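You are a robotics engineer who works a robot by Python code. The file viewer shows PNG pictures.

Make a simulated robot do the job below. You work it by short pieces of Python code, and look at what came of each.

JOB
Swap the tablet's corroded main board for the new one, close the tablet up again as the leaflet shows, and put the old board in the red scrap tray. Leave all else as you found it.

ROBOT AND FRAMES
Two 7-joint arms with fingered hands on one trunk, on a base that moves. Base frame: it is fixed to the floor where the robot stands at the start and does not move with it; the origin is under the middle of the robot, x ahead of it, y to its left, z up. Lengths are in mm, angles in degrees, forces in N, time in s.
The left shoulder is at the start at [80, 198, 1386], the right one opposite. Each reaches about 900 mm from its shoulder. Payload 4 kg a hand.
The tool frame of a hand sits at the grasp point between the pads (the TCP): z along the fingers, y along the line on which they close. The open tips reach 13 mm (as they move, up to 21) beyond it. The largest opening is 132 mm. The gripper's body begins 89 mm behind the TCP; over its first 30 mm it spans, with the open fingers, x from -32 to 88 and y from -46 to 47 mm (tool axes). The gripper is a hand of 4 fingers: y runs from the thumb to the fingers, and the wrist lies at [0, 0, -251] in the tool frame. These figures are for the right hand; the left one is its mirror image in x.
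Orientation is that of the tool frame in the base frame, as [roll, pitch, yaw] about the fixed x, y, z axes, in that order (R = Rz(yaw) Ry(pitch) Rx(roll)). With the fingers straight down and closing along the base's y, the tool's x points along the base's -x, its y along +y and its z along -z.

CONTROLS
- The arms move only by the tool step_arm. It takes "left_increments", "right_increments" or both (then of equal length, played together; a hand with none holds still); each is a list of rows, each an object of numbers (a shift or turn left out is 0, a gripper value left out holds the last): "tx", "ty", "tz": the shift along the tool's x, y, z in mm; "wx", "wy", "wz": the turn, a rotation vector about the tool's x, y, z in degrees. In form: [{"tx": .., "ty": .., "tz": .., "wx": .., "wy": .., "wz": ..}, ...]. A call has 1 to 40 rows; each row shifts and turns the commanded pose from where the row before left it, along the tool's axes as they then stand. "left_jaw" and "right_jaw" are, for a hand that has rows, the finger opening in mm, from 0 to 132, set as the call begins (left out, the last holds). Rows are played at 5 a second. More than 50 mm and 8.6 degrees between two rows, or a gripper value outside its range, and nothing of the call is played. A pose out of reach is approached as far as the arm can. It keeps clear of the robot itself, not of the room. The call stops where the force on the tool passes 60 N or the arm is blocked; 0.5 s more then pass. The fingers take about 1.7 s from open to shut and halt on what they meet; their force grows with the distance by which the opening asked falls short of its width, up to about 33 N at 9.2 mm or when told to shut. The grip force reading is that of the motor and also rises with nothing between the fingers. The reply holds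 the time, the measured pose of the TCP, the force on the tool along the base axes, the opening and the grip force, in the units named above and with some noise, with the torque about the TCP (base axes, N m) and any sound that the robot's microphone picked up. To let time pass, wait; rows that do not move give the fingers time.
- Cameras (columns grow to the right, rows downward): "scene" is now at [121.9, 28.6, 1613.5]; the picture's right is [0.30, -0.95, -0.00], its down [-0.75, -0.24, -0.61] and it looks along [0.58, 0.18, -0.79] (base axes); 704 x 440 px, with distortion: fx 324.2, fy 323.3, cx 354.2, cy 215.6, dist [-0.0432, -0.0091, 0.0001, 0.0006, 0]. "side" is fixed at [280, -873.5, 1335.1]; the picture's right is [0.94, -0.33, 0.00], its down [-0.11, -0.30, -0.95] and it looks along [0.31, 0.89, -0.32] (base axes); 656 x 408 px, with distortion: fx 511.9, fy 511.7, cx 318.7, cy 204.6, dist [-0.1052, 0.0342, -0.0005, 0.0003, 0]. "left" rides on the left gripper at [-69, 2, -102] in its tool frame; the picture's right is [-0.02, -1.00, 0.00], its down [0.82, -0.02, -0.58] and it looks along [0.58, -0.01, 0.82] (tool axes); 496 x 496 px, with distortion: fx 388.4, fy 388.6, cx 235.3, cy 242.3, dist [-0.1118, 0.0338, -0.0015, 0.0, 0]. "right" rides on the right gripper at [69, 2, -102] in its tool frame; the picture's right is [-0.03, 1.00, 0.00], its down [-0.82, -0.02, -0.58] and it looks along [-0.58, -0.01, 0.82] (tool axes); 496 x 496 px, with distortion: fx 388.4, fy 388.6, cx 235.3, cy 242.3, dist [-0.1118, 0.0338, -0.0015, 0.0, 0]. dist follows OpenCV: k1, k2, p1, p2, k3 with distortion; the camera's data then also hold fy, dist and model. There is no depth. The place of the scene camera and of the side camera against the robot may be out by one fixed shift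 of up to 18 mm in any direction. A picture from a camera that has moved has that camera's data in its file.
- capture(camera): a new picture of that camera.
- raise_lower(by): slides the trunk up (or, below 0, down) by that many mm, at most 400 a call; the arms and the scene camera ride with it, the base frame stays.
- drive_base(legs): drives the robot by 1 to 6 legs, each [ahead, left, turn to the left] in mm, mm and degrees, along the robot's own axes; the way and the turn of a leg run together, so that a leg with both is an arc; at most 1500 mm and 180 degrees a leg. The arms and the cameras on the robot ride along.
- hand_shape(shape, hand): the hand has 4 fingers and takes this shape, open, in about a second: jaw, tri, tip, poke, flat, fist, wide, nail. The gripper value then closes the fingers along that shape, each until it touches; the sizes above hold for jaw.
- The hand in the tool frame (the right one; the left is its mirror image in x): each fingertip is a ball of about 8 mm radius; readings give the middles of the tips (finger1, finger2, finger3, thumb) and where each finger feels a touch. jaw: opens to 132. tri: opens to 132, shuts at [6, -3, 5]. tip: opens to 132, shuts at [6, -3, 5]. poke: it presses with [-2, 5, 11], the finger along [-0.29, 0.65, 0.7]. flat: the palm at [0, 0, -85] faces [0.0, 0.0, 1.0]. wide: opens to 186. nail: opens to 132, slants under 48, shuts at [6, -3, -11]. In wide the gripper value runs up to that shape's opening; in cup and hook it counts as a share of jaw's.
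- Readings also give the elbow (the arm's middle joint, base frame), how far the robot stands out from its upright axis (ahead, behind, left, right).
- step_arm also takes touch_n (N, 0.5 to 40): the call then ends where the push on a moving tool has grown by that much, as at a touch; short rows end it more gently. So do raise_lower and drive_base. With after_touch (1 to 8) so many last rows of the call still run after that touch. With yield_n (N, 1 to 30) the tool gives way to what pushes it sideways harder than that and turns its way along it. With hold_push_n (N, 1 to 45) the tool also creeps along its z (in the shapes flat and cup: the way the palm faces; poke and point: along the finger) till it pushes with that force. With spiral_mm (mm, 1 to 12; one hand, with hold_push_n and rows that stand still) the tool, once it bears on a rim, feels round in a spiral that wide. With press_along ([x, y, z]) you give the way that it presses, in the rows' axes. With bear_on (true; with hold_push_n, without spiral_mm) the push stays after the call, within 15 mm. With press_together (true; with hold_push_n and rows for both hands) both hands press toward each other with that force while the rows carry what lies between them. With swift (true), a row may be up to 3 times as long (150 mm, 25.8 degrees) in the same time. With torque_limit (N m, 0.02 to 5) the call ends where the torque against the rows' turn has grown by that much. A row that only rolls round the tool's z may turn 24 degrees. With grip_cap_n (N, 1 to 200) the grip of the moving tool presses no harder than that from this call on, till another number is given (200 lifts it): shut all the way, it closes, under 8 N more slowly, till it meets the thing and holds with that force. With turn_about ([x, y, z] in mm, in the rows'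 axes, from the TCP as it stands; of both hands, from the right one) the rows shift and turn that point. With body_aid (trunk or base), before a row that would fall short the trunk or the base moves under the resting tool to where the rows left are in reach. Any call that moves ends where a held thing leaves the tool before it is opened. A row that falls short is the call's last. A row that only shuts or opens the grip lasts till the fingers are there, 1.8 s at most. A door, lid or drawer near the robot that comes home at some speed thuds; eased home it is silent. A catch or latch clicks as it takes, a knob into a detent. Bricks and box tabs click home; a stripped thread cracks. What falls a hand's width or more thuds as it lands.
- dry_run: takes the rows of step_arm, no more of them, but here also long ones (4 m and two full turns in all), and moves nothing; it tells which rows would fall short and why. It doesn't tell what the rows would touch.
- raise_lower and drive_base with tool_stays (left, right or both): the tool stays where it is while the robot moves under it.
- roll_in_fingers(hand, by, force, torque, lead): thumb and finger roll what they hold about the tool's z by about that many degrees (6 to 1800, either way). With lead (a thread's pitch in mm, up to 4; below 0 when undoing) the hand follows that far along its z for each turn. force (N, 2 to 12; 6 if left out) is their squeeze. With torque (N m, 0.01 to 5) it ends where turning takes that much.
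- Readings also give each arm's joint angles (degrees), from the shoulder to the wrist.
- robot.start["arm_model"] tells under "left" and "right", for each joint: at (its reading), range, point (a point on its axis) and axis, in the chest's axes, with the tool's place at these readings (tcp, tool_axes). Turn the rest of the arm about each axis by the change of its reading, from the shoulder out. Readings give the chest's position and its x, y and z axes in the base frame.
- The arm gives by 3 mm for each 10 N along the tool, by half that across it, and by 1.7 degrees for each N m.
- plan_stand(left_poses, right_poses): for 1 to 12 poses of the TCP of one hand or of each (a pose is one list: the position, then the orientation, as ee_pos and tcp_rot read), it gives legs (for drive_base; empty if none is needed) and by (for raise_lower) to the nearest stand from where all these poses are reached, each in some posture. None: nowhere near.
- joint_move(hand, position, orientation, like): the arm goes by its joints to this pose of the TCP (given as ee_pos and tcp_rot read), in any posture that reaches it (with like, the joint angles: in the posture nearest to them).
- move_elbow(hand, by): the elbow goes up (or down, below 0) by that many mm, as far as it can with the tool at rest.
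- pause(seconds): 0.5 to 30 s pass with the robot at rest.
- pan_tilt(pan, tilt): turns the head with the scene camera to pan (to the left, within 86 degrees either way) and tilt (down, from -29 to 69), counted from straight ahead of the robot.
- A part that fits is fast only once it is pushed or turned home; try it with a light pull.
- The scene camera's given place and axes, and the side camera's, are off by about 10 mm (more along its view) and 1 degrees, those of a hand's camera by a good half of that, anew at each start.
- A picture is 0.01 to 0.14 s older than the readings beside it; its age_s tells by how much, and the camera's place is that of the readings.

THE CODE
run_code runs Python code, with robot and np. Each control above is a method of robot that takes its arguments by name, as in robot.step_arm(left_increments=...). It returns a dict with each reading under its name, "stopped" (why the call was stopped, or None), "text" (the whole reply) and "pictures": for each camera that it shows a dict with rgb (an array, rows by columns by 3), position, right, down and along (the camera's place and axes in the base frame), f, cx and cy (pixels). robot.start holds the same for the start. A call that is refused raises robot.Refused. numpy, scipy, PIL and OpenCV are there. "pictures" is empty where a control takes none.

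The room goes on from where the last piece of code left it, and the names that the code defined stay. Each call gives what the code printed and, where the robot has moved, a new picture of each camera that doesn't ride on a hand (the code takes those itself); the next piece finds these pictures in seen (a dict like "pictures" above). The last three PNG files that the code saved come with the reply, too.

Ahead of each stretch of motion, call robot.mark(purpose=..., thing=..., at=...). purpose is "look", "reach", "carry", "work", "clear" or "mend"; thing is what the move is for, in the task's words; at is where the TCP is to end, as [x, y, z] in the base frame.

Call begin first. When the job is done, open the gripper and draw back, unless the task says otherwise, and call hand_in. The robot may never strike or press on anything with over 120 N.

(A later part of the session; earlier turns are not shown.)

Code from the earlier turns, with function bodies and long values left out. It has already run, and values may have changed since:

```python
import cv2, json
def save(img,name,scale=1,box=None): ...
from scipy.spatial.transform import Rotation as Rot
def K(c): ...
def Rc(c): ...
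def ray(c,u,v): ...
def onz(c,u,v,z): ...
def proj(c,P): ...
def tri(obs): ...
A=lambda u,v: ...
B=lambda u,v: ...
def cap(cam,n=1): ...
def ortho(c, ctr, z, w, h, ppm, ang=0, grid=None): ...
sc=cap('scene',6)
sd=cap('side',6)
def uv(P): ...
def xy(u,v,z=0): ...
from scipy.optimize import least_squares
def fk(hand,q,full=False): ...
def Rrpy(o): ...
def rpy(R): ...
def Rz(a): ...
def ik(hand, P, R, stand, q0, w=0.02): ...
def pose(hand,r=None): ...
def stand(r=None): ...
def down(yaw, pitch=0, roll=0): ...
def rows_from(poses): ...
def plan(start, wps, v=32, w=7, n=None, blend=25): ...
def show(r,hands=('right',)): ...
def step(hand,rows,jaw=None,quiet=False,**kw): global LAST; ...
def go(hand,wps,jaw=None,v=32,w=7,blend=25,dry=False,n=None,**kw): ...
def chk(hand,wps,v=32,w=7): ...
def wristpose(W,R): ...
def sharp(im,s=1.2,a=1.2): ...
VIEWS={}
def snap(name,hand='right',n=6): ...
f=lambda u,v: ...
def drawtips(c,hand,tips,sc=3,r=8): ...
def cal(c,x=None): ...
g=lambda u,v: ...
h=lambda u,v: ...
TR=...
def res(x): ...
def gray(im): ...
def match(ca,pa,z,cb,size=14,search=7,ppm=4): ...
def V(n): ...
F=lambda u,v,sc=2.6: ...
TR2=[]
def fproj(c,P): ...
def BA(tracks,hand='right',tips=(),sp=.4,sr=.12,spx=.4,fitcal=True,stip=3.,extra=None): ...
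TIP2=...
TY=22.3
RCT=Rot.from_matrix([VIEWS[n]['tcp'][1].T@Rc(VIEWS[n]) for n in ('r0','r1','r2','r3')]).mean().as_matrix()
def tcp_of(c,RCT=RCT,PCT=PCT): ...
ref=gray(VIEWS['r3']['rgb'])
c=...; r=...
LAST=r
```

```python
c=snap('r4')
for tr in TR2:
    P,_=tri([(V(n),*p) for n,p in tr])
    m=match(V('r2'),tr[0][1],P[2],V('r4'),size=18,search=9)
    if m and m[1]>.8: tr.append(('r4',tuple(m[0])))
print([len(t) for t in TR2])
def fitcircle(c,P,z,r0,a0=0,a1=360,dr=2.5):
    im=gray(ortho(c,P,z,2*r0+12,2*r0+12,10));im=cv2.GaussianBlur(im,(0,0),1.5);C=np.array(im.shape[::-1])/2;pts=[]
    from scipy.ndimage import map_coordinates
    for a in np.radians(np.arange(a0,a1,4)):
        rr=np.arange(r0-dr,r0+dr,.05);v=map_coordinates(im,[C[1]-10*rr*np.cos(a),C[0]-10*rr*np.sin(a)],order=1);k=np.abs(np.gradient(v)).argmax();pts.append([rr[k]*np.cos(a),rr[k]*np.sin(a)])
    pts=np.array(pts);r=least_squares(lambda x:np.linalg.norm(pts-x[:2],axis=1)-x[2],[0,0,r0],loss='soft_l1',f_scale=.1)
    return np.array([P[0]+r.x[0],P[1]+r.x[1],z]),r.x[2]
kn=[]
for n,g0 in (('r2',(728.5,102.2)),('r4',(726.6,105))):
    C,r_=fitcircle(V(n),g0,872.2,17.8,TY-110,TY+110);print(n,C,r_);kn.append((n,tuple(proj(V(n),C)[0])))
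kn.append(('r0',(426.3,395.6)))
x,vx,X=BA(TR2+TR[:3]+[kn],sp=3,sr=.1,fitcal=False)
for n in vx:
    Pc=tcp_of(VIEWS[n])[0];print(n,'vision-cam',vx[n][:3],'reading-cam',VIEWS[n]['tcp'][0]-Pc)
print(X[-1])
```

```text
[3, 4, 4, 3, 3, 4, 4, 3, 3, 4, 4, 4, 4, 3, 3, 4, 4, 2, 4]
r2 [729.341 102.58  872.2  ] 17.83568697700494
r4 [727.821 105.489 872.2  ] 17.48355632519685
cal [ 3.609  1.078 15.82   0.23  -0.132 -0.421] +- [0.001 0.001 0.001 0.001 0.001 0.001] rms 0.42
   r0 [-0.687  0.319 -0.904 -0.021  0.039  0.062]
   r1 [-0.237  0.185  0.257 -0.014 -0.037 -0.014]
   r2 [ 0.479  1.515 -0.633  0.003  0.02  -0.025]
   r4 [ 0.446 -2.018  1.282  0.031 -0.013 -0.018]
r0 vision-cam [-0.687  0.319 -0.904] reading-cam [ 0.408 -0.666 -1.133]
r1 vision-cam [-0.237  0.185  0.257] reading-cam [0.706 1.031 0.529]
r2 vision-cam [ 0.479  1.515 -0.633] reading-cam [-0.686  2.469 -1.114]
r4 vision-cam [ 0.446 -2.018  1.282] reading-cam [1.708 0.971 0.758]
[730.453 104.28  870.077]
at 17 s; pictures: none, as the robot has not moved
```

```python
CT={'right':dict(R0=RCT,t=np.array([58.,3,-90]),w=np.array([.23,-.13,-.42]))}
c=VIEWS['leaf'];CT['left']=dict(R0=c['tcp'][1].T@Rc(c),t=np.array([-69.,2,-102.5]),w=np.zeros(3))
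NOM={'right':np.array([69.3,2,-102.3]),'left':np.array([-69.3,2,-102.3])}
def camtcp(c):
    R=Rc(c)@CT[c['hand']]['R0'].T;return c['position']-R@NOM[c['hand']],R
def mk(c,P,R,t=None,w=None):
    ct=CT[c['hand']];t=ct['t'] if t is None else t;w=ct['w'] if w is None else w
    d=dict(c);d['position']=P+R@t;d['right'],d['down'],d['along']=(R@ct['R0']@Rot.from_rotvec(np.radians(w)).as_matrix()).T;d['tcp']=(P,R);return d
X1=np.array([702.1,-48.9,940.6])
for n,P in (('r0',np.array([367.7,-126.5,1045.5])),('r1',X1),('r2',X1+[26.9,149.8,-28.6]),('r4',X1+[27.6,151.6,-69.4])):
    VIEWS[n]['P0']=P.copy();VIEWS[n]['P']=P.copy();VIEWS[n]['R']=camtcp(VIEWS[n])[1];VIEWS[n]['sp']=1.5 if n=='r0' else .4
def V(n):
    c=VIEWS[n];return mk(c,c['P'],c['R'])
TIPS=[([-18,-74,5],g(33,512)),([-18,74,5],g(1372,497)),([18,74,5],g(1495,185))]+[(t,p) for _,t,p in TIP2]+[([-18,34,5],F(404,585)),([18,34,5],F(355,865)),([-18,-34,5],F(964,578)),([18,-34,5],F(1028,853))]
def BA(tracks,hand='right',tips=(),sr=.05,spx=.4,fitcal=True,stip=3.,extra=None,apply=True,fixed=()):
    names=sorted({n for tr in tracks for n,_ in tr});nv=len(names)
    X0=np.array([tri([(V(n),*p) for n,p in tr])[0] for tr in tracks])
    by={n:(np.array([i for i,tr in enumerate(tracks) for m,p in tr if m==n]),np.array([p for tr in tracks for m,p in tr if m==n])) for n in names}
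    c0=np.r_[CT[hand]['t'],CT[hand]['w']];sp=np.array([VIEWS[n]['sp'] for n in names])[:,None]
    R0={n:camtcp(VIEWS[n])[1] for n in names};anyv=[VIEWS[n] for n in names if VIEWS[n]['hand']==hand][0]
    def pr(n,xv): return VIEWS[n]['P0']+xv[:3],Rot.from_rotvec(np.radians(xv[3:])).as_matrix()@R0[n]
    def res(x):
        xc=x[:6];xv=x[6:6+6*nv].reshape(-1,6);X=x[6+6*nv:].reshape(-1,3);o=[]
        for k,n in enumerate(names):
            own=VIEWS[n]['hand']==hand
            cm=mk(VIEWS[n],*pr(n,xv[k]),xc[:3] if own else None,xc[3:] if own else None)
            i,p=by[n];e=((fproj(cm,X[i])-p)/spx).ravel();o.append(e/np.sqrt(np.sqrt(1+e*e/2)))
        if len(tips):
            o.append(((fproj(mk(anyv,np.zeros(3),np.eye(3),xc[:3],xc[3:]),np.array([t for t,p in tips],float))-np.array([p for t,p in tips]))/stip).ravel())
        o+=[(xv[:,:3]/sp).ravel(),(xv[:,3:]/sr).ravel()]
        o+=[(xc[:3]-NOM[hand])/10,xc[3:]/.7] if fitcal else [(xc-c0)*1e3]
        if extra: o.append(extra(X,xc,dict(zip(names,xv))))
        return np.concatenate(o)
    r=least_squares(res,np.r_[c0,np.zeros(6*nv),X0.ravel()],max_nfev=25)
    xv=r.x[6:6+6*nv].reshape(-1,6);cov=np.linalg.inv(r.jac.T@r.jac)
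    print('cal',r.x[:6],'+-',np.sqrt(np.diag(cov)[:6]),'rms',np.sqrt(np.mean(r.fun**2)).round(2))
    for n,v in zip(names,xv):
        print('  ',n,v)
        if apply: VIEWS[n]['P'],VIEWS[n]['R']=pr(n,v)
    if apply: CT[hand]['t'],CT[hand]['w']=r.x[:3],r.x[3:6]
    return r.x[6+6*nv:].reshape(-1,3)
np.set_printoptions(precision=2,suppress=True)
X=BA(TR2+TR[:3]+[kn],tips=TIPS);print(X[[0,2,4,9,12,13,17,19,20,21,22]])
print(fproj(mk(VIEWS['r4'],np.zeros(3),np.eye(3)),np.array([t for t,p in TIPS],float))-np.array([p for t,p in TIPS]))
P,R=V('r4')['tcp'];print(P,'knob in tool',R.T@(X[-1]-P))
CMD={'right':(P.copy(),down(TY)),'left':pose('left')}
```

```text
cal [ 59.72   3.11 -90.2    0.22  -0.01  -0.5 ] +- [0.54 0.48 0.59 0.23 0.17 0.18] rms 0.46
   r0 [-1.26  0.26 -0.62 -0.    0.02  0.03]
   r1 [ 0.14  0.13  0.07 -0.   -0.01 -0.01]
   r2 [ 0.14 -0.07 -0.09 -0.    0.01 -0.01]
   r4 [-0.19 -0.08  0.07  0.01 -0.01 -0.01]
[[953.38 169.57 853.69]
 [949.77  98.65 853.4 ]
 [983.31  35.09 852.96]
 [881.37 141.21 845.44]
 [893.46  85.51 845.2 ]
 [855.16 173.84 841.44]
 [912.4   54.23 845.02]
 [702.68 -40.05 852.01]
 [850.34  20.74 852.8 ]
 [825.91  37.43 853.86]
 [731.36 103.77 869.26]]
[[-2.52  1.78]
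 [ 2.56  1.05]
 [ 0.81  1.76]
 [ 0.21 -1.95]
 [-1.12  0.17]
 [-1.01 -1.25]
 [ 2.05  1.1 ]
 [-1.14 -1.43]
 [-2.33  0.26]
 [ 0.89 -1.44]
 [ 1.56  0.07]]
[729.51 102.62 871.27] knob in tool [-2.14  0.35  2.02]
at 17 s; pictures: none, as the robot has not moved
```

```python
def row_pose(P,R,row):
    return P+R@np.array([row.get(k,0) for k in('tx','ty','tz')]),R@Rot.from_rotvec(np.radians([row.get(k,0) for k in('wx','wy','wz')])).as_matrix()
def step(hand,rows,jaw=None,quiet=False,**kw):
    global LAST
    a={hand+'_increments':rows}
    if jaw is not None:a[hand+'_jaw']=float(jaw)
    r=robot.step_arm(**a,**kw);LAST=r
    P,R=CMD[hand];P0=P.copy()
    for row in rows:P,R=row_pose(P,R,row)
    Pm,Rm=pose(hand)
    odd=r['stopped'] or 'out of reach' in r['text'] or 'hold_push_n' in kw or 'yield_n' in kw
    if odd:
        c=cap(hand,1);c['hand']=hand;Pm=(Pm+camtcp(c)[0])/2
        if np.linalg.norm((P-P0)[:2])<1.5 and 'yield_n' not in kw and 'spiral_mm' not in kw and 'out of reach' not in r['text']: P=np.r_[P[:2],Pm[2]]
        else: P,R=Pm,camtcp(c)[1]
    CMD[hand]=(P,R)
    if not quiet: show(r,(hand,));print('  cmd',P,'reading-cmd',pose(hand)[0]-P)
    return r
def go(hand,wps,jaw=None,v=32,w=7,blend=25,dry=False,n=None,hold=0,**kw):
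    rows=rows_from(plan(CMD[hand],wps,v,w,n,blend))+[{'tz':0.}]*hold
    if dry:
        t=robot.dry_run(**{hand+'_increments':rows})['text'];print(len(rows),'rows:',t.split('\n')[0]);return 'every row' in t
    return step(hand,rows,jaw,**kw)
def snap(name,hand='right',n=6,sp=.5):
    c=cap(hand,n);c['hand']=hand;c['tcp']=pose(hand);c['P0']=CMD[hand][0].copy();c['P']=c['P0'].copy();c['R']=camtcp(c)[1];c['sp']=sp;c['w']=LAST[hand+'_grip_width'];c['tips']=LAST[hand+'_fingertips'];VIEWS[name]=c;return V(name)
def flip(c,sc=2.6,gam=.75):
    im=c['rgb'][::-1,::-1] if c['hand']=='right' else c['rgb']
    return cv2.resize(np.clip((im/255.)**gam*255,0,255).astype(np.uint8),None,fx=sc,fy=sc,interpolation=cv2.INTER_CUBIC)
r=step('right',[dict(tx=-1.3,ty=.3)]+[{'tz':0.}]*4,jaw=0,grip_cap_n=15)
print(r['text'])
c=snap('r5');save(flip(c),'a.png')
```

```text
t 18.2 stopped None
right [730.0, 102.6, 870.8] [179.9, 0.1, -157.6] F [-0.8, -0.1, 0.1] T [0.0, -0.02, -0.02] w 21.0 gf 0.1 q [-31.9, -17.3, 70.0, 58.6, 122.8, 144.4, 53.8]
  > left_mean force: [-0.1, 0.32, 0.23]
  > right_mean force: [0.16, -0.01, -0.06]
  > right_touch: [-, -, -, [13.0, -11.6, 4.3]]
  > right joints allow a turn about the tool's z of: [130.0, -240.0]
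  cmd [730.6  103.39 871.27] reading-cmd [-0.6  -0.79 -0.47]
time_s: 18.2
left_ee_pos: [833.9, 431.2, 1078.2]
left_tcp_rot: [-178.4, 85.0, -166.5]
left_ft_force: [0.6, 0.2, 0.3]
left_mean force: [-0.1, 0.32, 0.23]
left_ft_torque: [0.0, 0.0, 0.03]
left_grip_width: 132.0
left_grip_force: 0.2
left_shape: jaw
left_fingertips: [[-18.0, 73.7, 5.3], [17.8, 73.6, 4.9], [18.4, -74.3, 4.7], [-18.2, -73.8, 4.7]]
left_joint angles: [24.4, -20.2, 31.1, 112.6, 49.1, -52.0, 74.9]
left_elbow: [363.4, 218.0, 962.1]
right_ee_pos: [730.0, 102.6, 870.8]
right_tcp_rot: [179.9, 0.1, -157.6]
right_ft_force: [-0.8, -0.1, 0.1]
right_mean force: [0.16, -0.01, -0.06]
right_ft_torque: [0.0, -0.02, -0.02]
right_grip_width: 21.0
right_grip_force: 0.1
right_shape: jaw
right_fingertips: [[17.9, 19.3, 5.0], [-17.7, 19.2, 4.1], [-17.6, -18.9, 4.6], [18.8, -17.3, 5.5]]
right_touch: [-, -, -, [13.0, -11.6, 4.3]]
right_joint angles: [-31.9, -17.3, 70.0, 58.6, 122.8, 144.4, 53.8]
right_elbow: [513.4, -102.7, 1044.1]
right joints allow a turn about the tool's z of: [130.0, -240.0]
trunk travel left (down, up): [-690.0, 150.0]
robot x, y, heading: [319.0, 3.3, 11.5]
stands out: [607.0, 275.0, 400.0, 303.0]
chest position: [319.4, 3.5, 1279.0]
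chest axes: [[0.9802, 0.1979, -0.0015], [-0.1979, 0.9802, -0.0007], [0.0013, 0.001, 1.0]]
head pan, tilt: [17.4, 52.2]
at 18 s; pictures: scene, side, a.png
```

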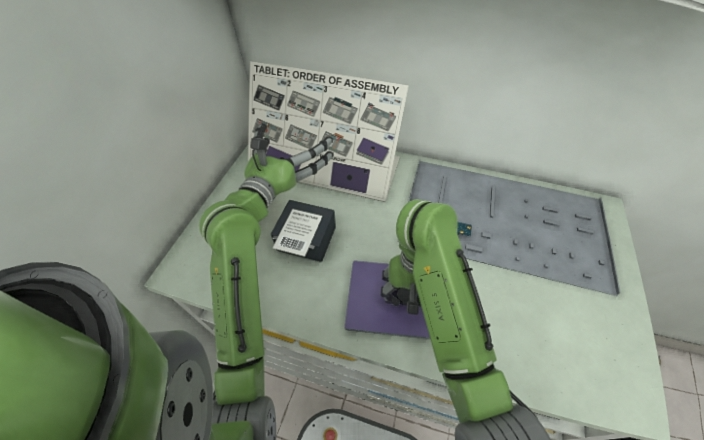

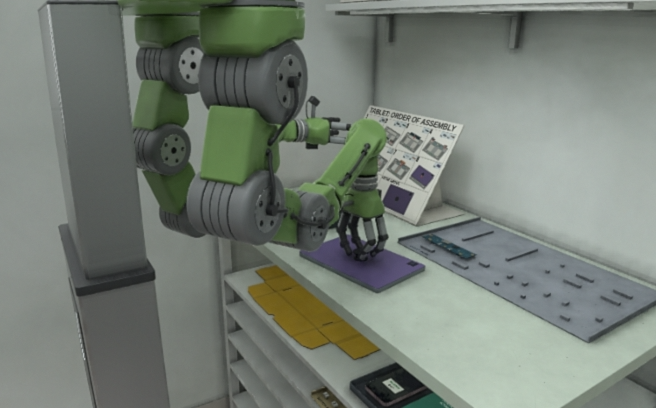

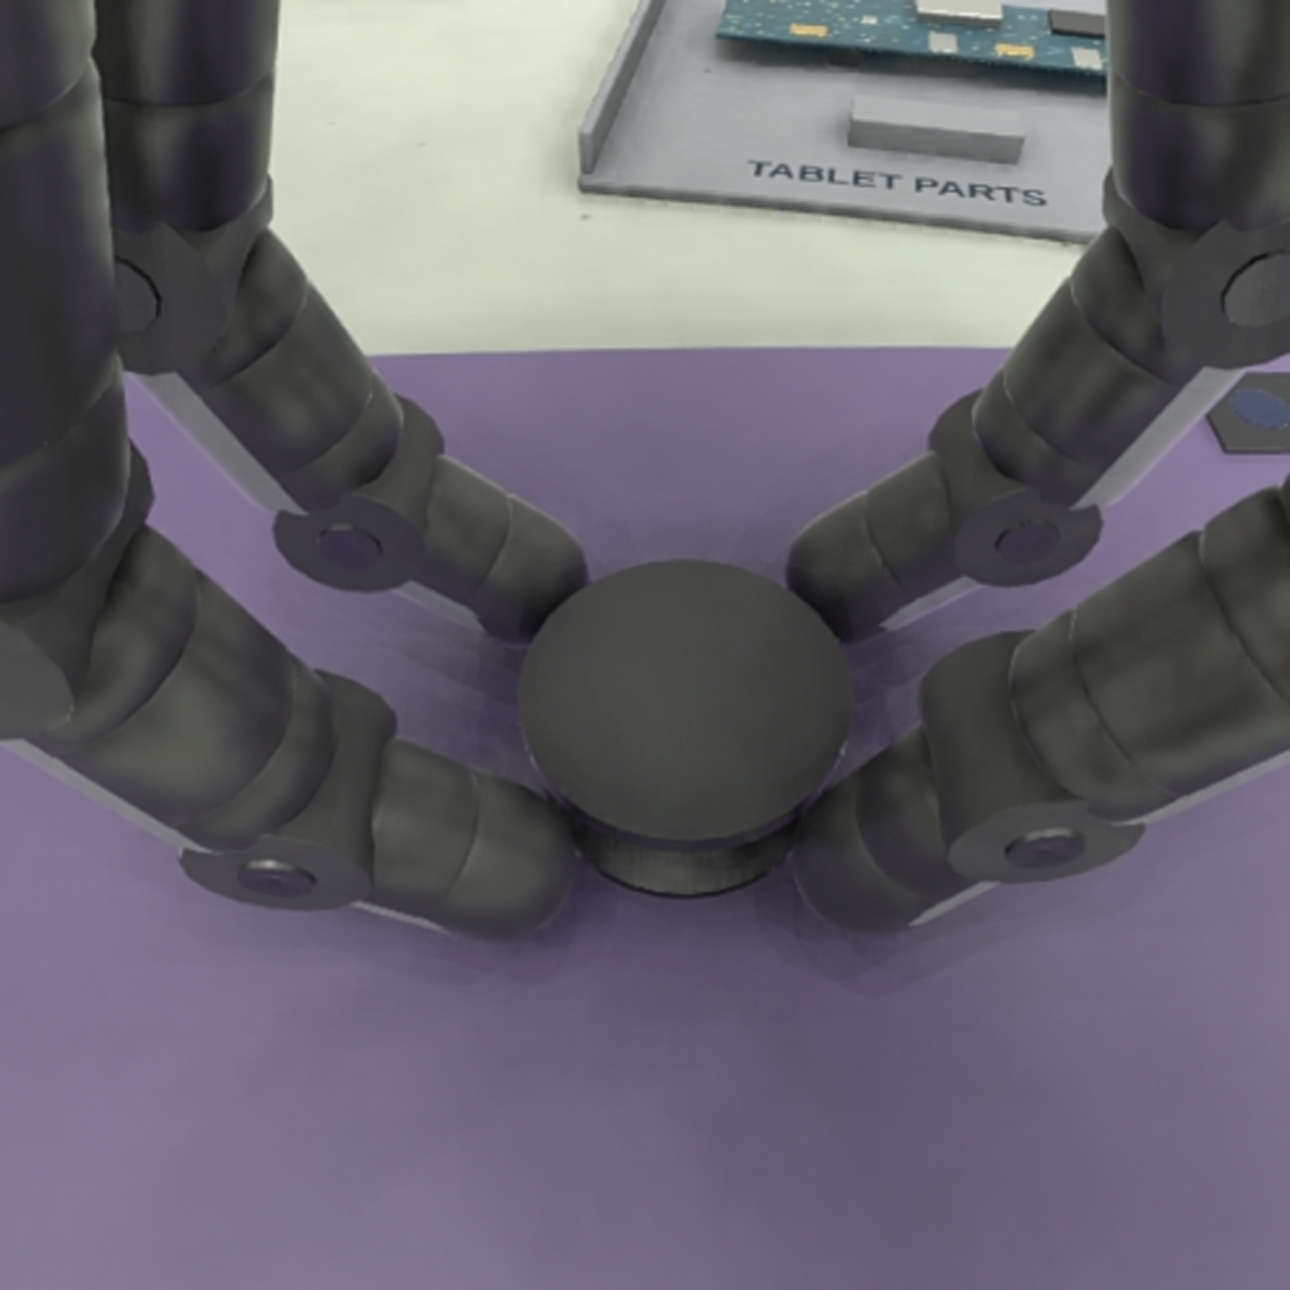

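```python
r=step('right',[{'tz':0.}]*4);print(r['right_fingertips'])
c=snap('cov_grip')
robot.mark(purpose='work',thing='back cover',at=[730.6,103.4,880])
if r['right_grip_force']>5:
    r=step('right',[dict(tz=-1.)]*4+[{'tz':0.}]*2)
c2=snap('r6');save(np.hstack([flip(c,1.5),flip(c2,1.5)]),'a.png')
```

```text
t 20.1 stopped None
right [729.9, 102.8, 870.6] [179.9, 0.0, -157.6] F [-1.2, 0.1, -2.4] T [0.0, 0.0, -0.01] w 14.7 gf 13.1 q [-32.0, -17.3, 70.1, 58.5, 122.6, 144.5, 53.7]
  > left_mean force: [-0.18, 0.02, 0.0]
  > right_mean force: [-0.11, 0.3, -0.16]
  > right_touch: [[13.9, 11.6, 3.6], [-13.7, 11.1, 3.9], [-13.1, -10.9, 3.9], [15.2, -10.0, 4.4]]
  > right joints allow a turn about the tool's z of: [130.0, -240.0]
  cmd [730.6  103.39 871.27] reading-cmd [-0.7  -0.59 -0.67]
[[17.9, 13.7, 3.7], [-17.2, 14.1, 4.2], [-17.6, -13.8, 4.0], [19.3, -13.3, 4.5]]
t 21.4 stopped None
right [731.3, 103.9, 873.9] [179.9, 0.1, -157.6] F [-0.1, 0.3, -5.2] T [0.01, 0.0, 0.0] w 14.0 gf 14.3 q [-31.9, -17.4, 70.9, 58.2, 122.1, 145.2, 53.1]
  > left_mean force: [-0.22, -0.02, 0.05]
  > right_mean force: [-0.12, 0.4, -5.12]
  > right_touch: [[14.3, 9.1, 4.4], [-13.7, 10.5, 3.7], [-14.1, -10.7, 3.7], [14.6, -9.3, 3.8]]
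  > right joints allow a turn about the tool's z of: [130.0, -230.0]
  cmd [730.6  103.39 875.27] reading-cmd [ 0.7   0.51 -1.37]
at 21 s; pictures: scene, side, a.png
```

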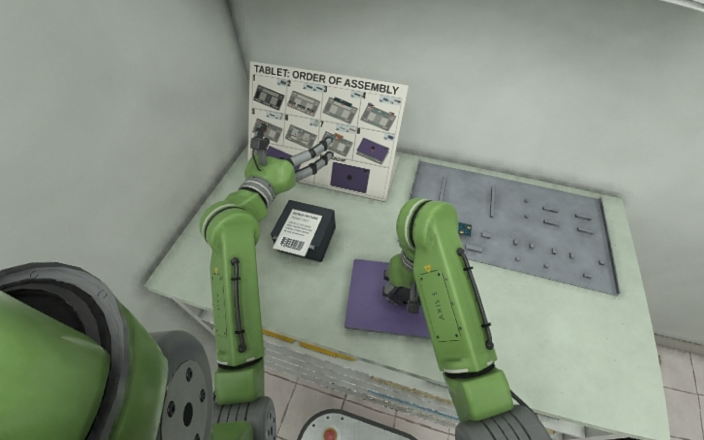

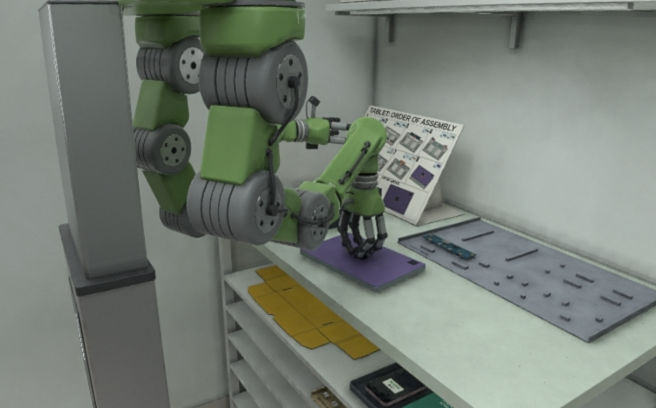

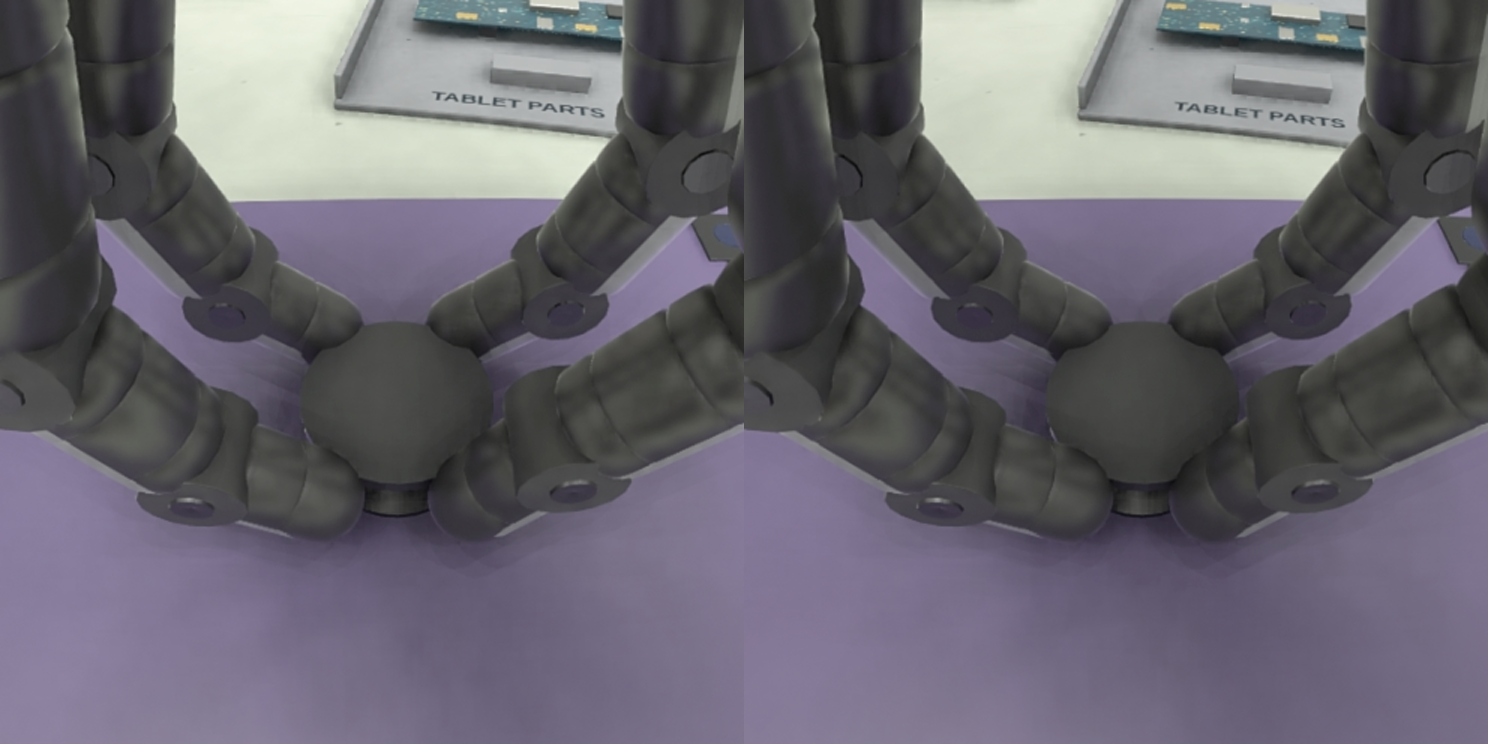

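```python
sd3=cap('side',10)
a=cv2.resize(sd['rgb'][225:300,292:432],None,fx=10,fy=10,interpolation=cv2.INTER_CUBIC);b=cv2.resize(sd3['rgb'][225:300,292:432],None,fx=10,fy=10,interpolation=cv2.INTER_CUBIC)
save(a,'a.png');save(b,'b.png')
save(VIEWS['r1']['rgb'][::-1,::-1],'c.png',12,(170,340,270,400))
```

```text
at 21 s; pictures: a.png, b.png, c.png
```

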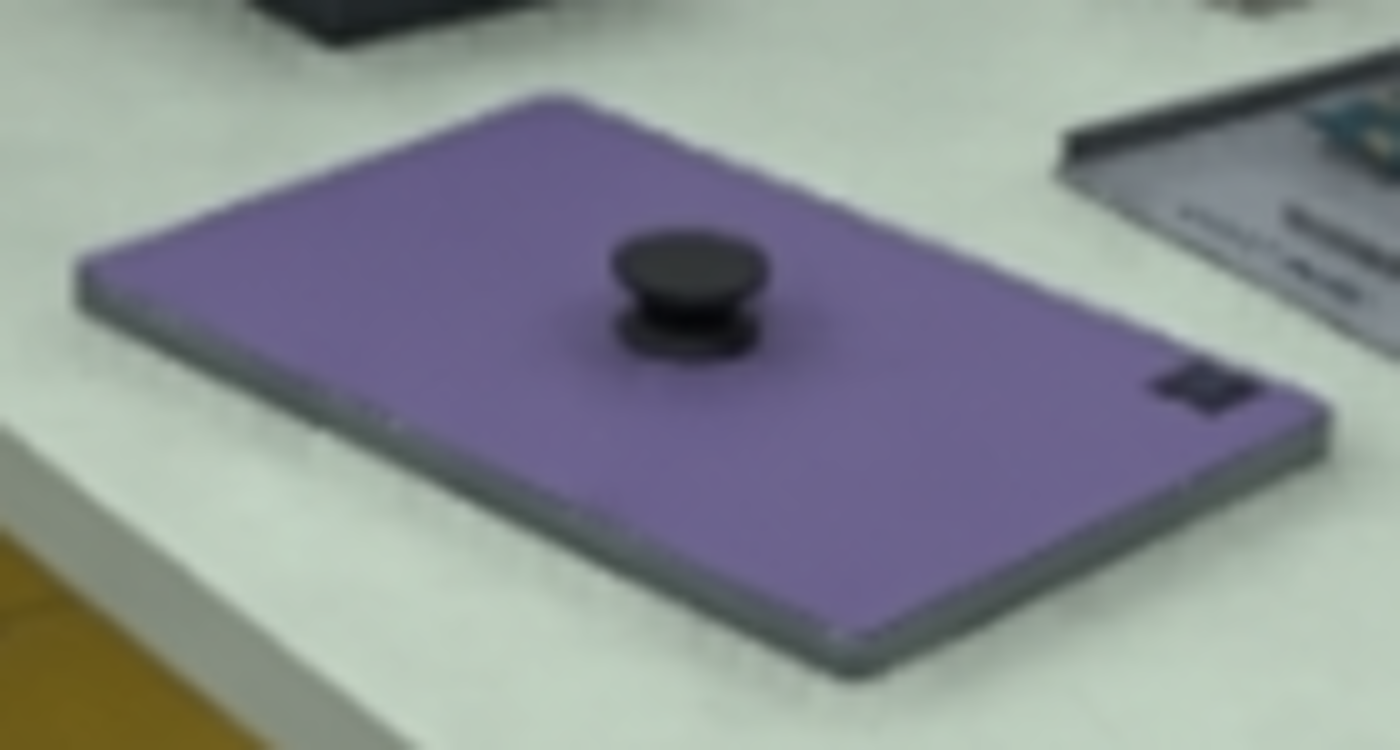

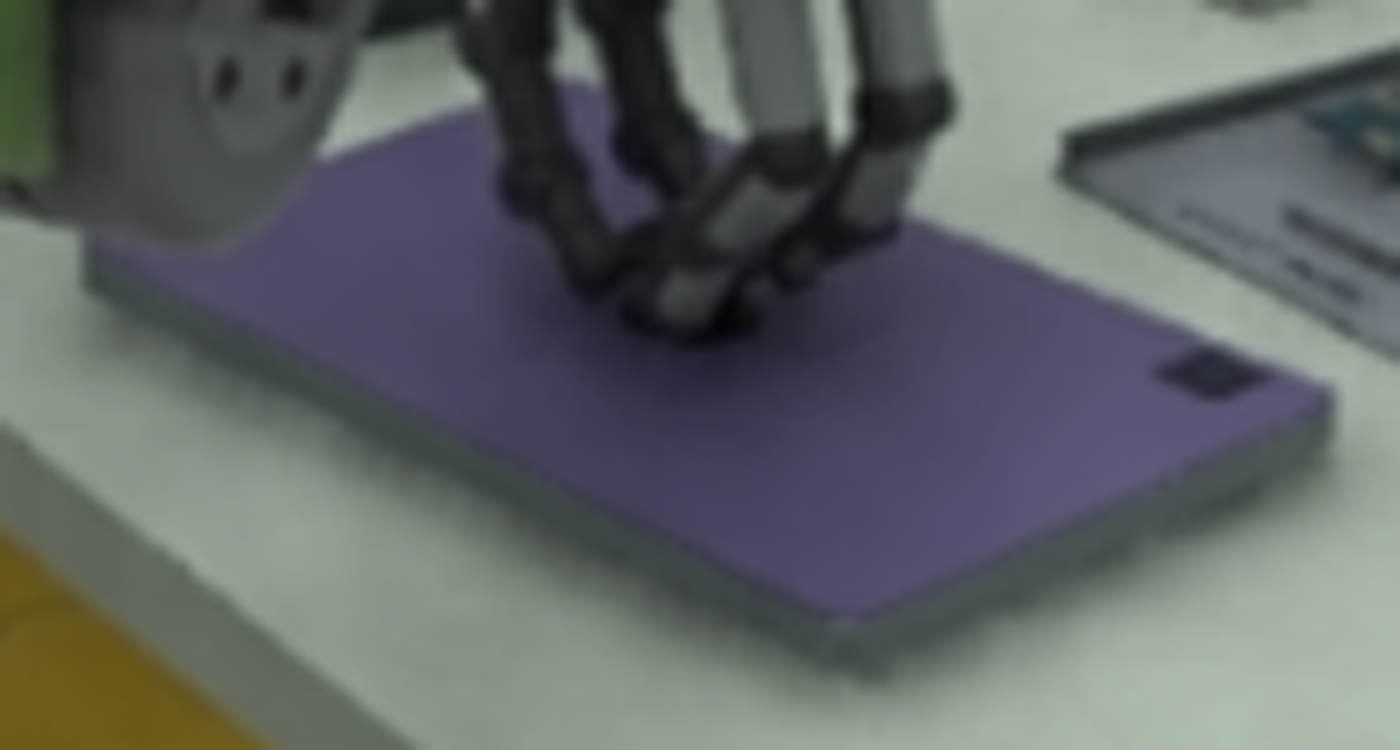

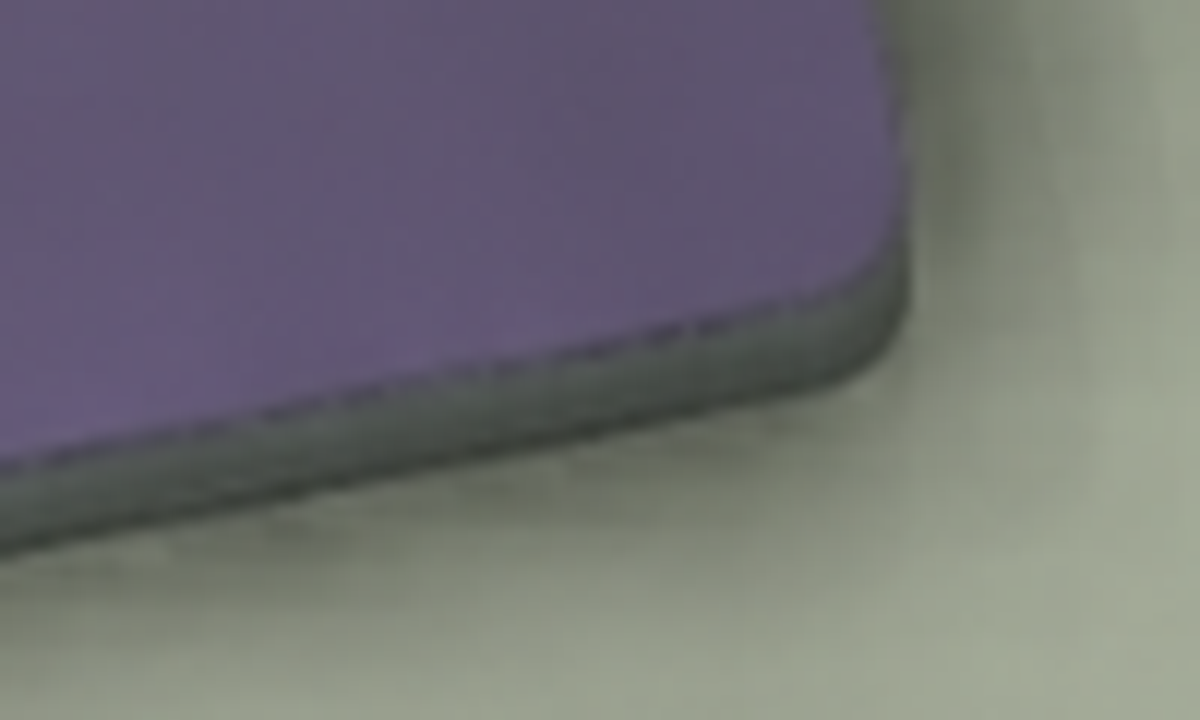

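```python
from scipy.ndimage import map_coordinates
def prof(c,A,B,zs):
    out=[]
    for z in zs:
        pts=np.array([np.r_[A[:2]+(B[:2]-A[:2])*t,z] for t in np.linspace(.15,.85,60)]);p=proj(c,pts)
        out.append([map_coordinates(c['rgb'][...,k].astype(float),[p[:,1],p[:,0]],order=1).mean() for k in range(3)])
    return np.array(out)
cb=lambda u,v:onz(sd,292+(u+.5)/10-.5,225+(v+.5)/10-.5,850)
zs=np.arange(858,830,-1.)
for A_,B_ in ((cb(850,640),cb(1330,410)),(cb(300,380),cb(850,640))):
    p0=prof(sd,A_,B_,zs);p1=prof(sd3,A_,B_,zs)
    for z,a,b in zip(zs,p0,p1): print(z,a.round(),b.round())
    print()
```

```text
858.0 [108.  99. 141.] [ 91.  85. 117.]
857.0 [108.  99. 141.] [ 90.  85. 116.]
856.0 [108.  99. 141.] [ 89.  84. 113.]
855.0 [108. 100. 140.] [ 86.  83. 109.]
854.0 [107. 100. 138.] [ 82.  81. 103.]
853.0 [105.  99. 135.] [79. 80. 98.]
852.0 [102.  97. 130.] [77. 79. 93.]
851.0 [ 96.  93. 122.] [76. 80. 90.]
850.0 [ 90.  89. 113.] [75. 81. 87.]
849.0 [ 85.  86. 105.] [75. 82. 85.]
848.0 [82. 85. 99.] [74. 82. 84.]
847.0 [80. 85. 95.] [74. 83. 82.]
846.0 [79. 86. 92.] [74. 83. 81.]
845.0 [79. 87. 89.] [73. 82. 80.]
844.0 [78. 87. 87.] [73. 82. 79.]
843.0 [76. 86. 84.] [73. 82. 78.]
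842.0 [76. 86. 82.] [73. 82. 78.]
841.0 [78. 88. 84.] [74. 83. 78.]
840.0 [84. 95. 89.] [77. 85. 80.]
839.0 [ 95. 106. 100.] [80. 89. 83.]
838.0 [109. 121. 113.] [84. 93. 86.]
837.0 [123. 134. 125.] [89. 98. 91.]
836.0 [133. 145. 135.] [ 94. 103.  95.]
835.0 [140. 152. 141.] [ 99. 108. 100.]
834.0 [144. 157. 145.] [104. 114. 105.]
833.0 [147. 159. 148.] [109. 119. 110.]
832.0 [149. 162. 150.] [113. 124. 115.]
831.0 [151. 164. 151.] [118. 129. 119.]

858.0 [107.  99. 141.] [71. 67. 92.]
857.0 [107.  99. 140.] [69. 66. 89.]
856.0 [107.  99. 140.] [67. 66. 86.]
855.0 [106.  99. 138.] [66. 66. 82.]
854.0 [105.  99. 135.] [64. 66. 79.]
853.0 [102.  98. 130.] [63. 67. 76.]
852.0 [ 98.  96. 124.] [63. 68. 74.]
851.0 [ 94.  94. 117.] [63. 69. 73.]
850.0 [ 91.  93. 111.] [63. 70. 71.]
849.0 [ 88.  93. 106.] [62. 70. 70.]
848.0 [ 86.  93. 101.] [62. 70. 69.]
847.0 [84. 92. 97.] [62. 70. 69.]
846.0 [82. 91. 94.] [63. 71. 68.]
845.0 [80. 90. 90.] [64. 72. 69.]
844.0 [78. 88. 86.] [66. 74. 70.]
843.0 [79. 89. 86.] [69. 77. 73.]
842.0 [85. 96. 91.] [73. 81. 76.]
841.0 [ 98. 110. 103.] [77. 85. 79.]
840.0 [117. 129. 121.] [80. 88. 82.]
839.0 [137. 149. 140.] [84. 92. 85.]
838.0 [153. 166. 155.] [87. 96. 88.]
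837.0 [163. 176. 165.] [91. 99. 92.]
836.0 [168. 182. 169.] [ 94. 103.  95.]
835.0 [170. 184. 171.] [ 97. 106.  98.]
834.0 [171. 186. 172.] [101. 110. 101.]
833.0 [172. 186. 173.] [104. 114. 105.]
832.0 [173. 187. 173.] [108. 119. 109.]
831.0 [174. 189. 174.] [112. 123. 113.]
at 21 s; pictures: none, as the robot has not moved
```

```python
TC=np.array([731.2,103.6]);ZT=842.5
def T(a,b,z,yaw=None,ctr=None):
    # tablet frame: a to the right along the long side, b away from the robot
    yaw=np.radians(TY if yaw is None else yaw);ctr=TC if ctr is None else ctr
    return np.array([ctr[0]+a*np.sin(yaw)+b*np.cos(yaw),ctr[1]-a*np.cos(yaw)+b*np.sin(yaw),z])
def toT(P):
    y=np.radians(TY);d=np.array(P[:2])-TC;return np.array([d[0]*np.sin(y)-d[1]*np.cos(y),d[0]*np.cos(y)+d[1]*np.sin(y),P[2]])
CMD['left']=(np.array([833.9,430.9,1078.2]),camtcp(VIEWS['leaf'])[1])
for pitch,d in ((58,50),(55,60),(50,70),(45,75)):
    R=down(TY-90,pitch);tip=np.array([18,0,-4.]);Pg=T(-d,0,ZT+8.5)-R@tip
    wl=[(Pg+T(-90,0,110)-T(0,0,0),down(TY-75,pitch+5)),(Pg+T(-20,0,30)-T(0,0,0),R),(Pg,R)]
    print(pitch,d,Pg,uv(Pg-R[:,2]*251));go('left',wl,dry=True)
    if pitch==58: chk('left',wl)
```

```text
58 50 [717.13 137.9  864.15] [690.34 201.24 997.15]
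17 rows: every row is in reach
0 [ 834.1  431.2 1078.1] [ 24.17 -20.    30.86 112.2   48.58 -51.51  74.84] 0.0
3 [ 804.72  390.37 1057.89] [ 30.36 -23.09  30.18 115.57  70.   -67.88  64.94] 0.0
6 [ 760.65  329.12 1027.58] [ 36.57 -25.63  31.82 115.61  92.73 -95.17  62.95] 0.0
9 [716.59 267.87 997.26] [  36.9   -27.47   35.38  112.51  110.09 -120.96   68.89] 0.0
12 [688.49 207.96 957.77] [  29.42  -28.17   37.37  107.36  118.87 -137.31   73.21] 0.0
15 [711.06 152.7  887.78] [  15.19  -20.12   28.9    99.12  106.76 -129.31   59.75] 0.0
end [  12.18  -19.07   25.36   97.81  101.2  -122.17   53.51]
55 60 [713.59 146.53 863.45] [ 689.95  203.28 1007.42]
17 rows: every row is in reach
50 70 [710.19 154.82 862.22] [ 690.77  199.   1023.56]
17 rows: every row is in reach
45 75 [708.64 158.6  860.9 ] [ 692.78  188.47 1038.38]
17 rows: every row is in reach
at 21 s; pictures: scene, side
```

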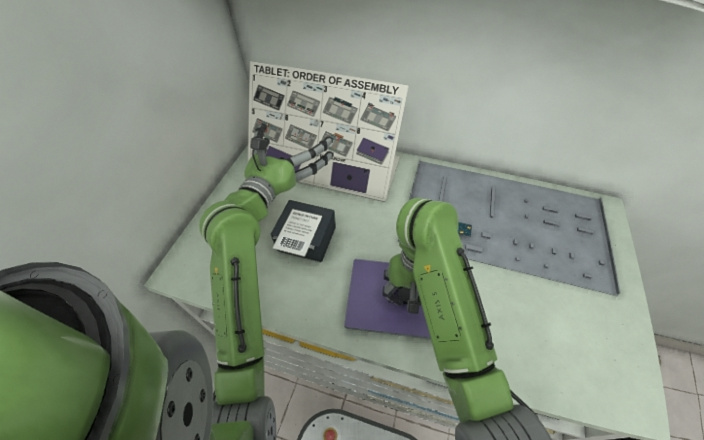

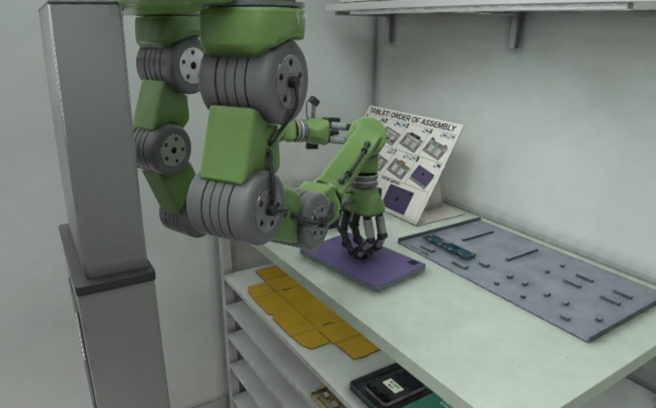

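```python
sc3=cap('scene',8)
save(sc3['rgb'],'a.png',7,(210,160,400,280))
save(sc['rgb'],'b.png',7,(235,135,425,255))
save(sd['rgb'],'c.png',7,(270,175,460,295))
```

```text
at 21 s; pictures: a.png, b.png, c.png
```

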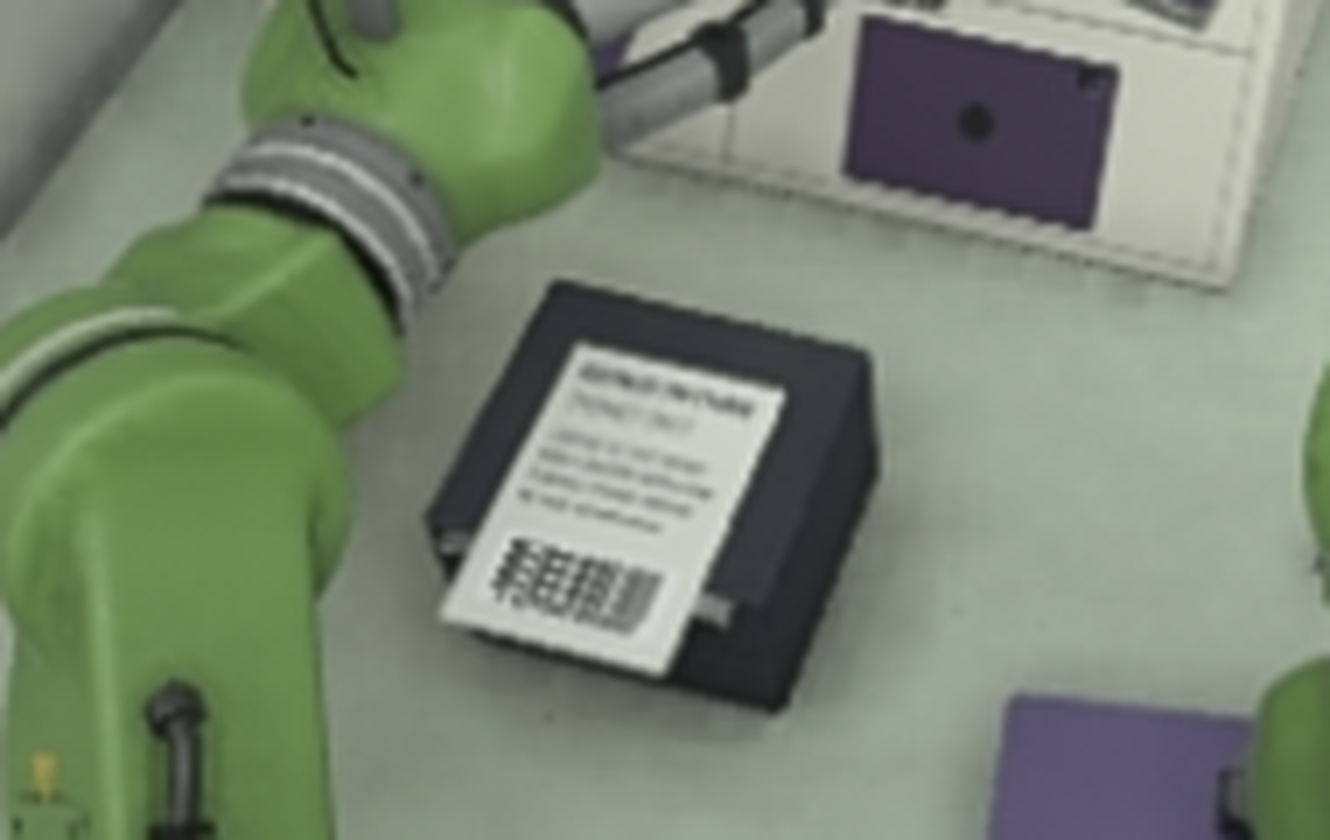

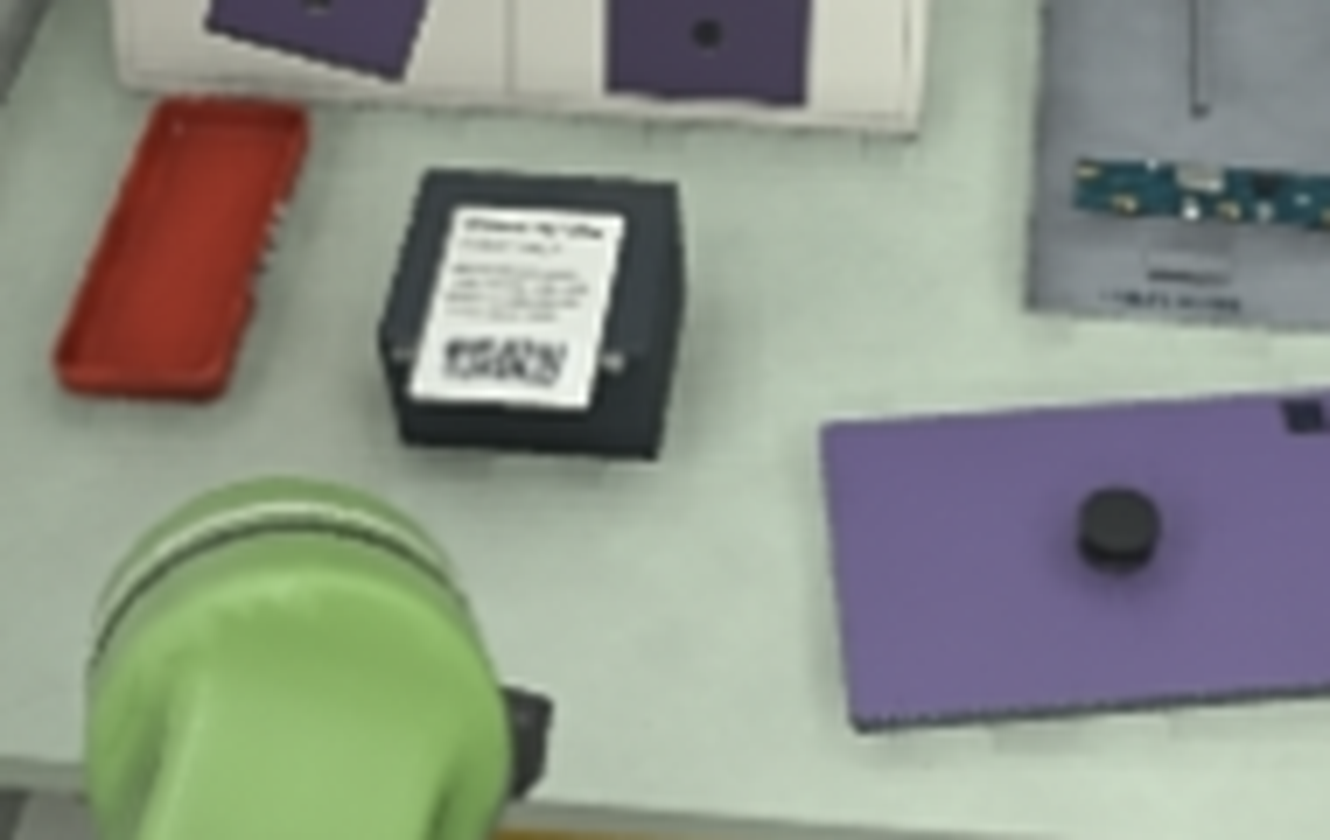

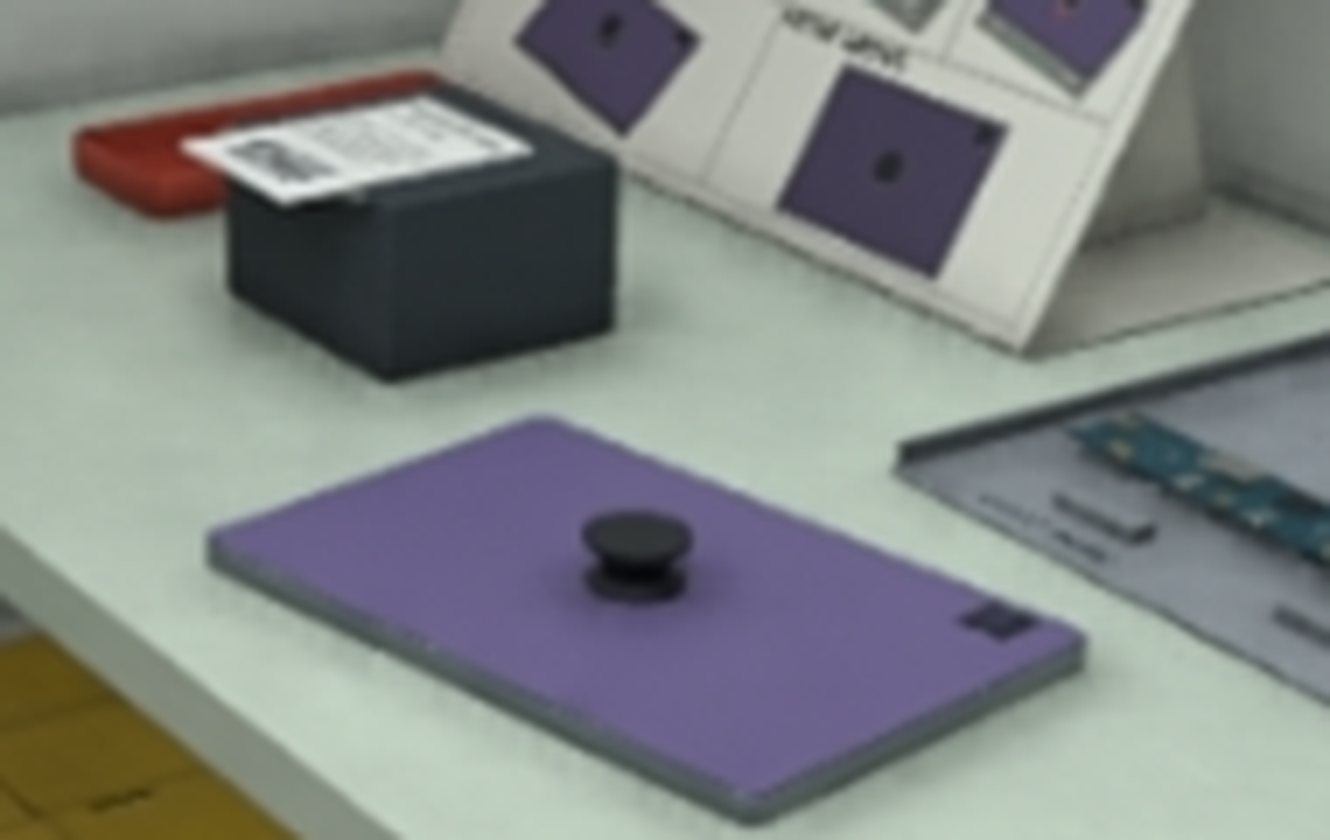

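```python
pa=lambda u,v:(210+(u+.5)/7-.5,160+(v+.5)/7-.5);pb=lambda u,v:(235+(u+.5)/7-.5,135+(v+.5)/7-.5);pc=lambda u,v:(270+(u+.5)/7-.5,175+(v+.5)/7-.5)
def shift(c,P,p):
    o,d=ray(c,*p);e=(P-o)-d*((P-o)@d);k=dict(c);k['position']=c['position']+e;return k
K1=T(-119,79,853)
scb=shift(sc,K1,pb(823,428));sdb=shift(sd,K1,pc(540,414));sc3b=shift(sc3,K1+[0,0,4],pa(1014,695))
for n,b_,c_,a_ in (('label nr',(590,408),(280,203),(665,675)),('label nl',(410,398),(183,145),(440,620)),('box nr bottom',(657,458),(388,380),(785,710)),('box fr top',(678,186),(614,158),(868,352))):
    P,e=tri([(scb,*pb(*b_)),(sdb,*pc(*c_)),(sc3b,*pa(*a_))]);print(n,P,uv(P),toT(P),e)
for n,b_,c_ in (('tray nl',(58,360),(76,137)),('tray fl',(163,100),(425,70))):
    P,e=tri([(scb,*pb(*b_)),(sdb,*pc(*c_))]);print(n,P,uv(P),e)
print([uv(onz(scb,*pb(*p),862)) for p in ((58,360),(222,372),(308,107),(163,100))])
```

```text
label nr [685.14 321.06 918.07] [735.4  178.02 918.07] [-218.68   39.91  918.07] [1.2, 0.5, 1.5]
label nl [667.89 392.46 919.87] [732.73 251.43 919.87] [-291.28   51.03  919.87] [0.7, 1.9, 2.0]
box nr bottom [724.23 310.48 846.27] [771.59 159.86 846.27] [-194.05   72.05  846.27] [1.1, 0.5, 1.3]
box fr top [823.68 332.78 916.21] [873.49 161.89 916.21] [-176.95  172.52  916.21] [1.0, 1.6, 2.6]
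tray nl [679.43 581.05 867.68] [781.63 433.93 867.68] [2.8, 2.8]
tray fl [856.11 620.71 868.07] [962.67 437.57 868.07] [0.3, 0.3]
[array([790.32, 437.57, 862.  ]), array([790.54, 360.59, 862.  ]), array([971.6 , 366.45, 862.  ]), array([969.84, 441.07, 862.  ])]
at 21 s; pictures: none, as the robot has not moved
```

```python
RL=down(TY-90,55);Pg=T(-60,0,ZT+8.5)-RL@np.array([18,0,-4.])
robot.mark(purpose='reach',thing='tablet frame',at=Pg.tolist())
r=robot.hand_shape(shape='wide',hand='left');LAST=r;print(r['left_fingertips'],r['left_grip_width'])
wl=[(Pg+T(-90,0,120)-T(0,0,0),down(TY-75,60)),(Pg+T(-12,0,30)-T(0,0,0),RL)]
if go('left',wl,dry=True):
    r=go('left',wl,jaw=178,blend=60);print(r['left_fingertips'],r['left_elbow']);show(r)
c=snap('l1','left');save(flip(c),'a.png')
```

```text
[[-18.6, 100.3, -10.4], [17.4, 99.3, -10.5], [17.5, -100.5, -11.3], [-18.0, -101.1, -13.7]] 183.5
16 rows: every row is in reach
t 26.0 stopped None
left [708.1, 156.4, 892.9] [179.9, 55.0, 112.1] F [1.2, -0.4, -0.4] T [-0.04, 0.0, -0.01] w 178.6 gf 0.2 q [14.8, -22.3, 33.6, 99.0, 105.9, -131.9, 62.9]
  > right_touch: [[14.2, 8.9, 3.8], [-13.7, 10.2, 4.6], [-13.3, -9.9, 4.5], [14.8, -8.9, 4.1]]
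  > left joints allow a turn about the tool's z of: [240.0, -120.0]
  cmd [709.04 157.63 893.45] reading-cmd [-0.94 -1.23 -0.55]
[[-17.6, 98.3, -9.7], [18.0, 97.7, -10.1], [18.8, -98.1, -9.8], [-18.2, -96.9, -10.8]] [361.4, 213.2, 969.7]
t 26.0 stopped None
right [731.2, 103.8, 874.0] [179.9, 0.1, -157.6] F [1.2, 0.2, -5.6] T [-0.02, 0.0, -0.02] w 14.5 gf 14.8 q [-31.9, -17.5, 70.9, 58.2, 122.1, 145.2, 53.1]
  > right_touch: [[14.2, 8.9, 3.8], [-13.7, 10.2, 4.6], [-13.3, -9.9, 4.5], [14.8, -8.9, 4.1]]
  > left joints allow a turn about the tool's z of: [240.0, -120.0]
at 26 s; pictures: scene, side, a.png
```

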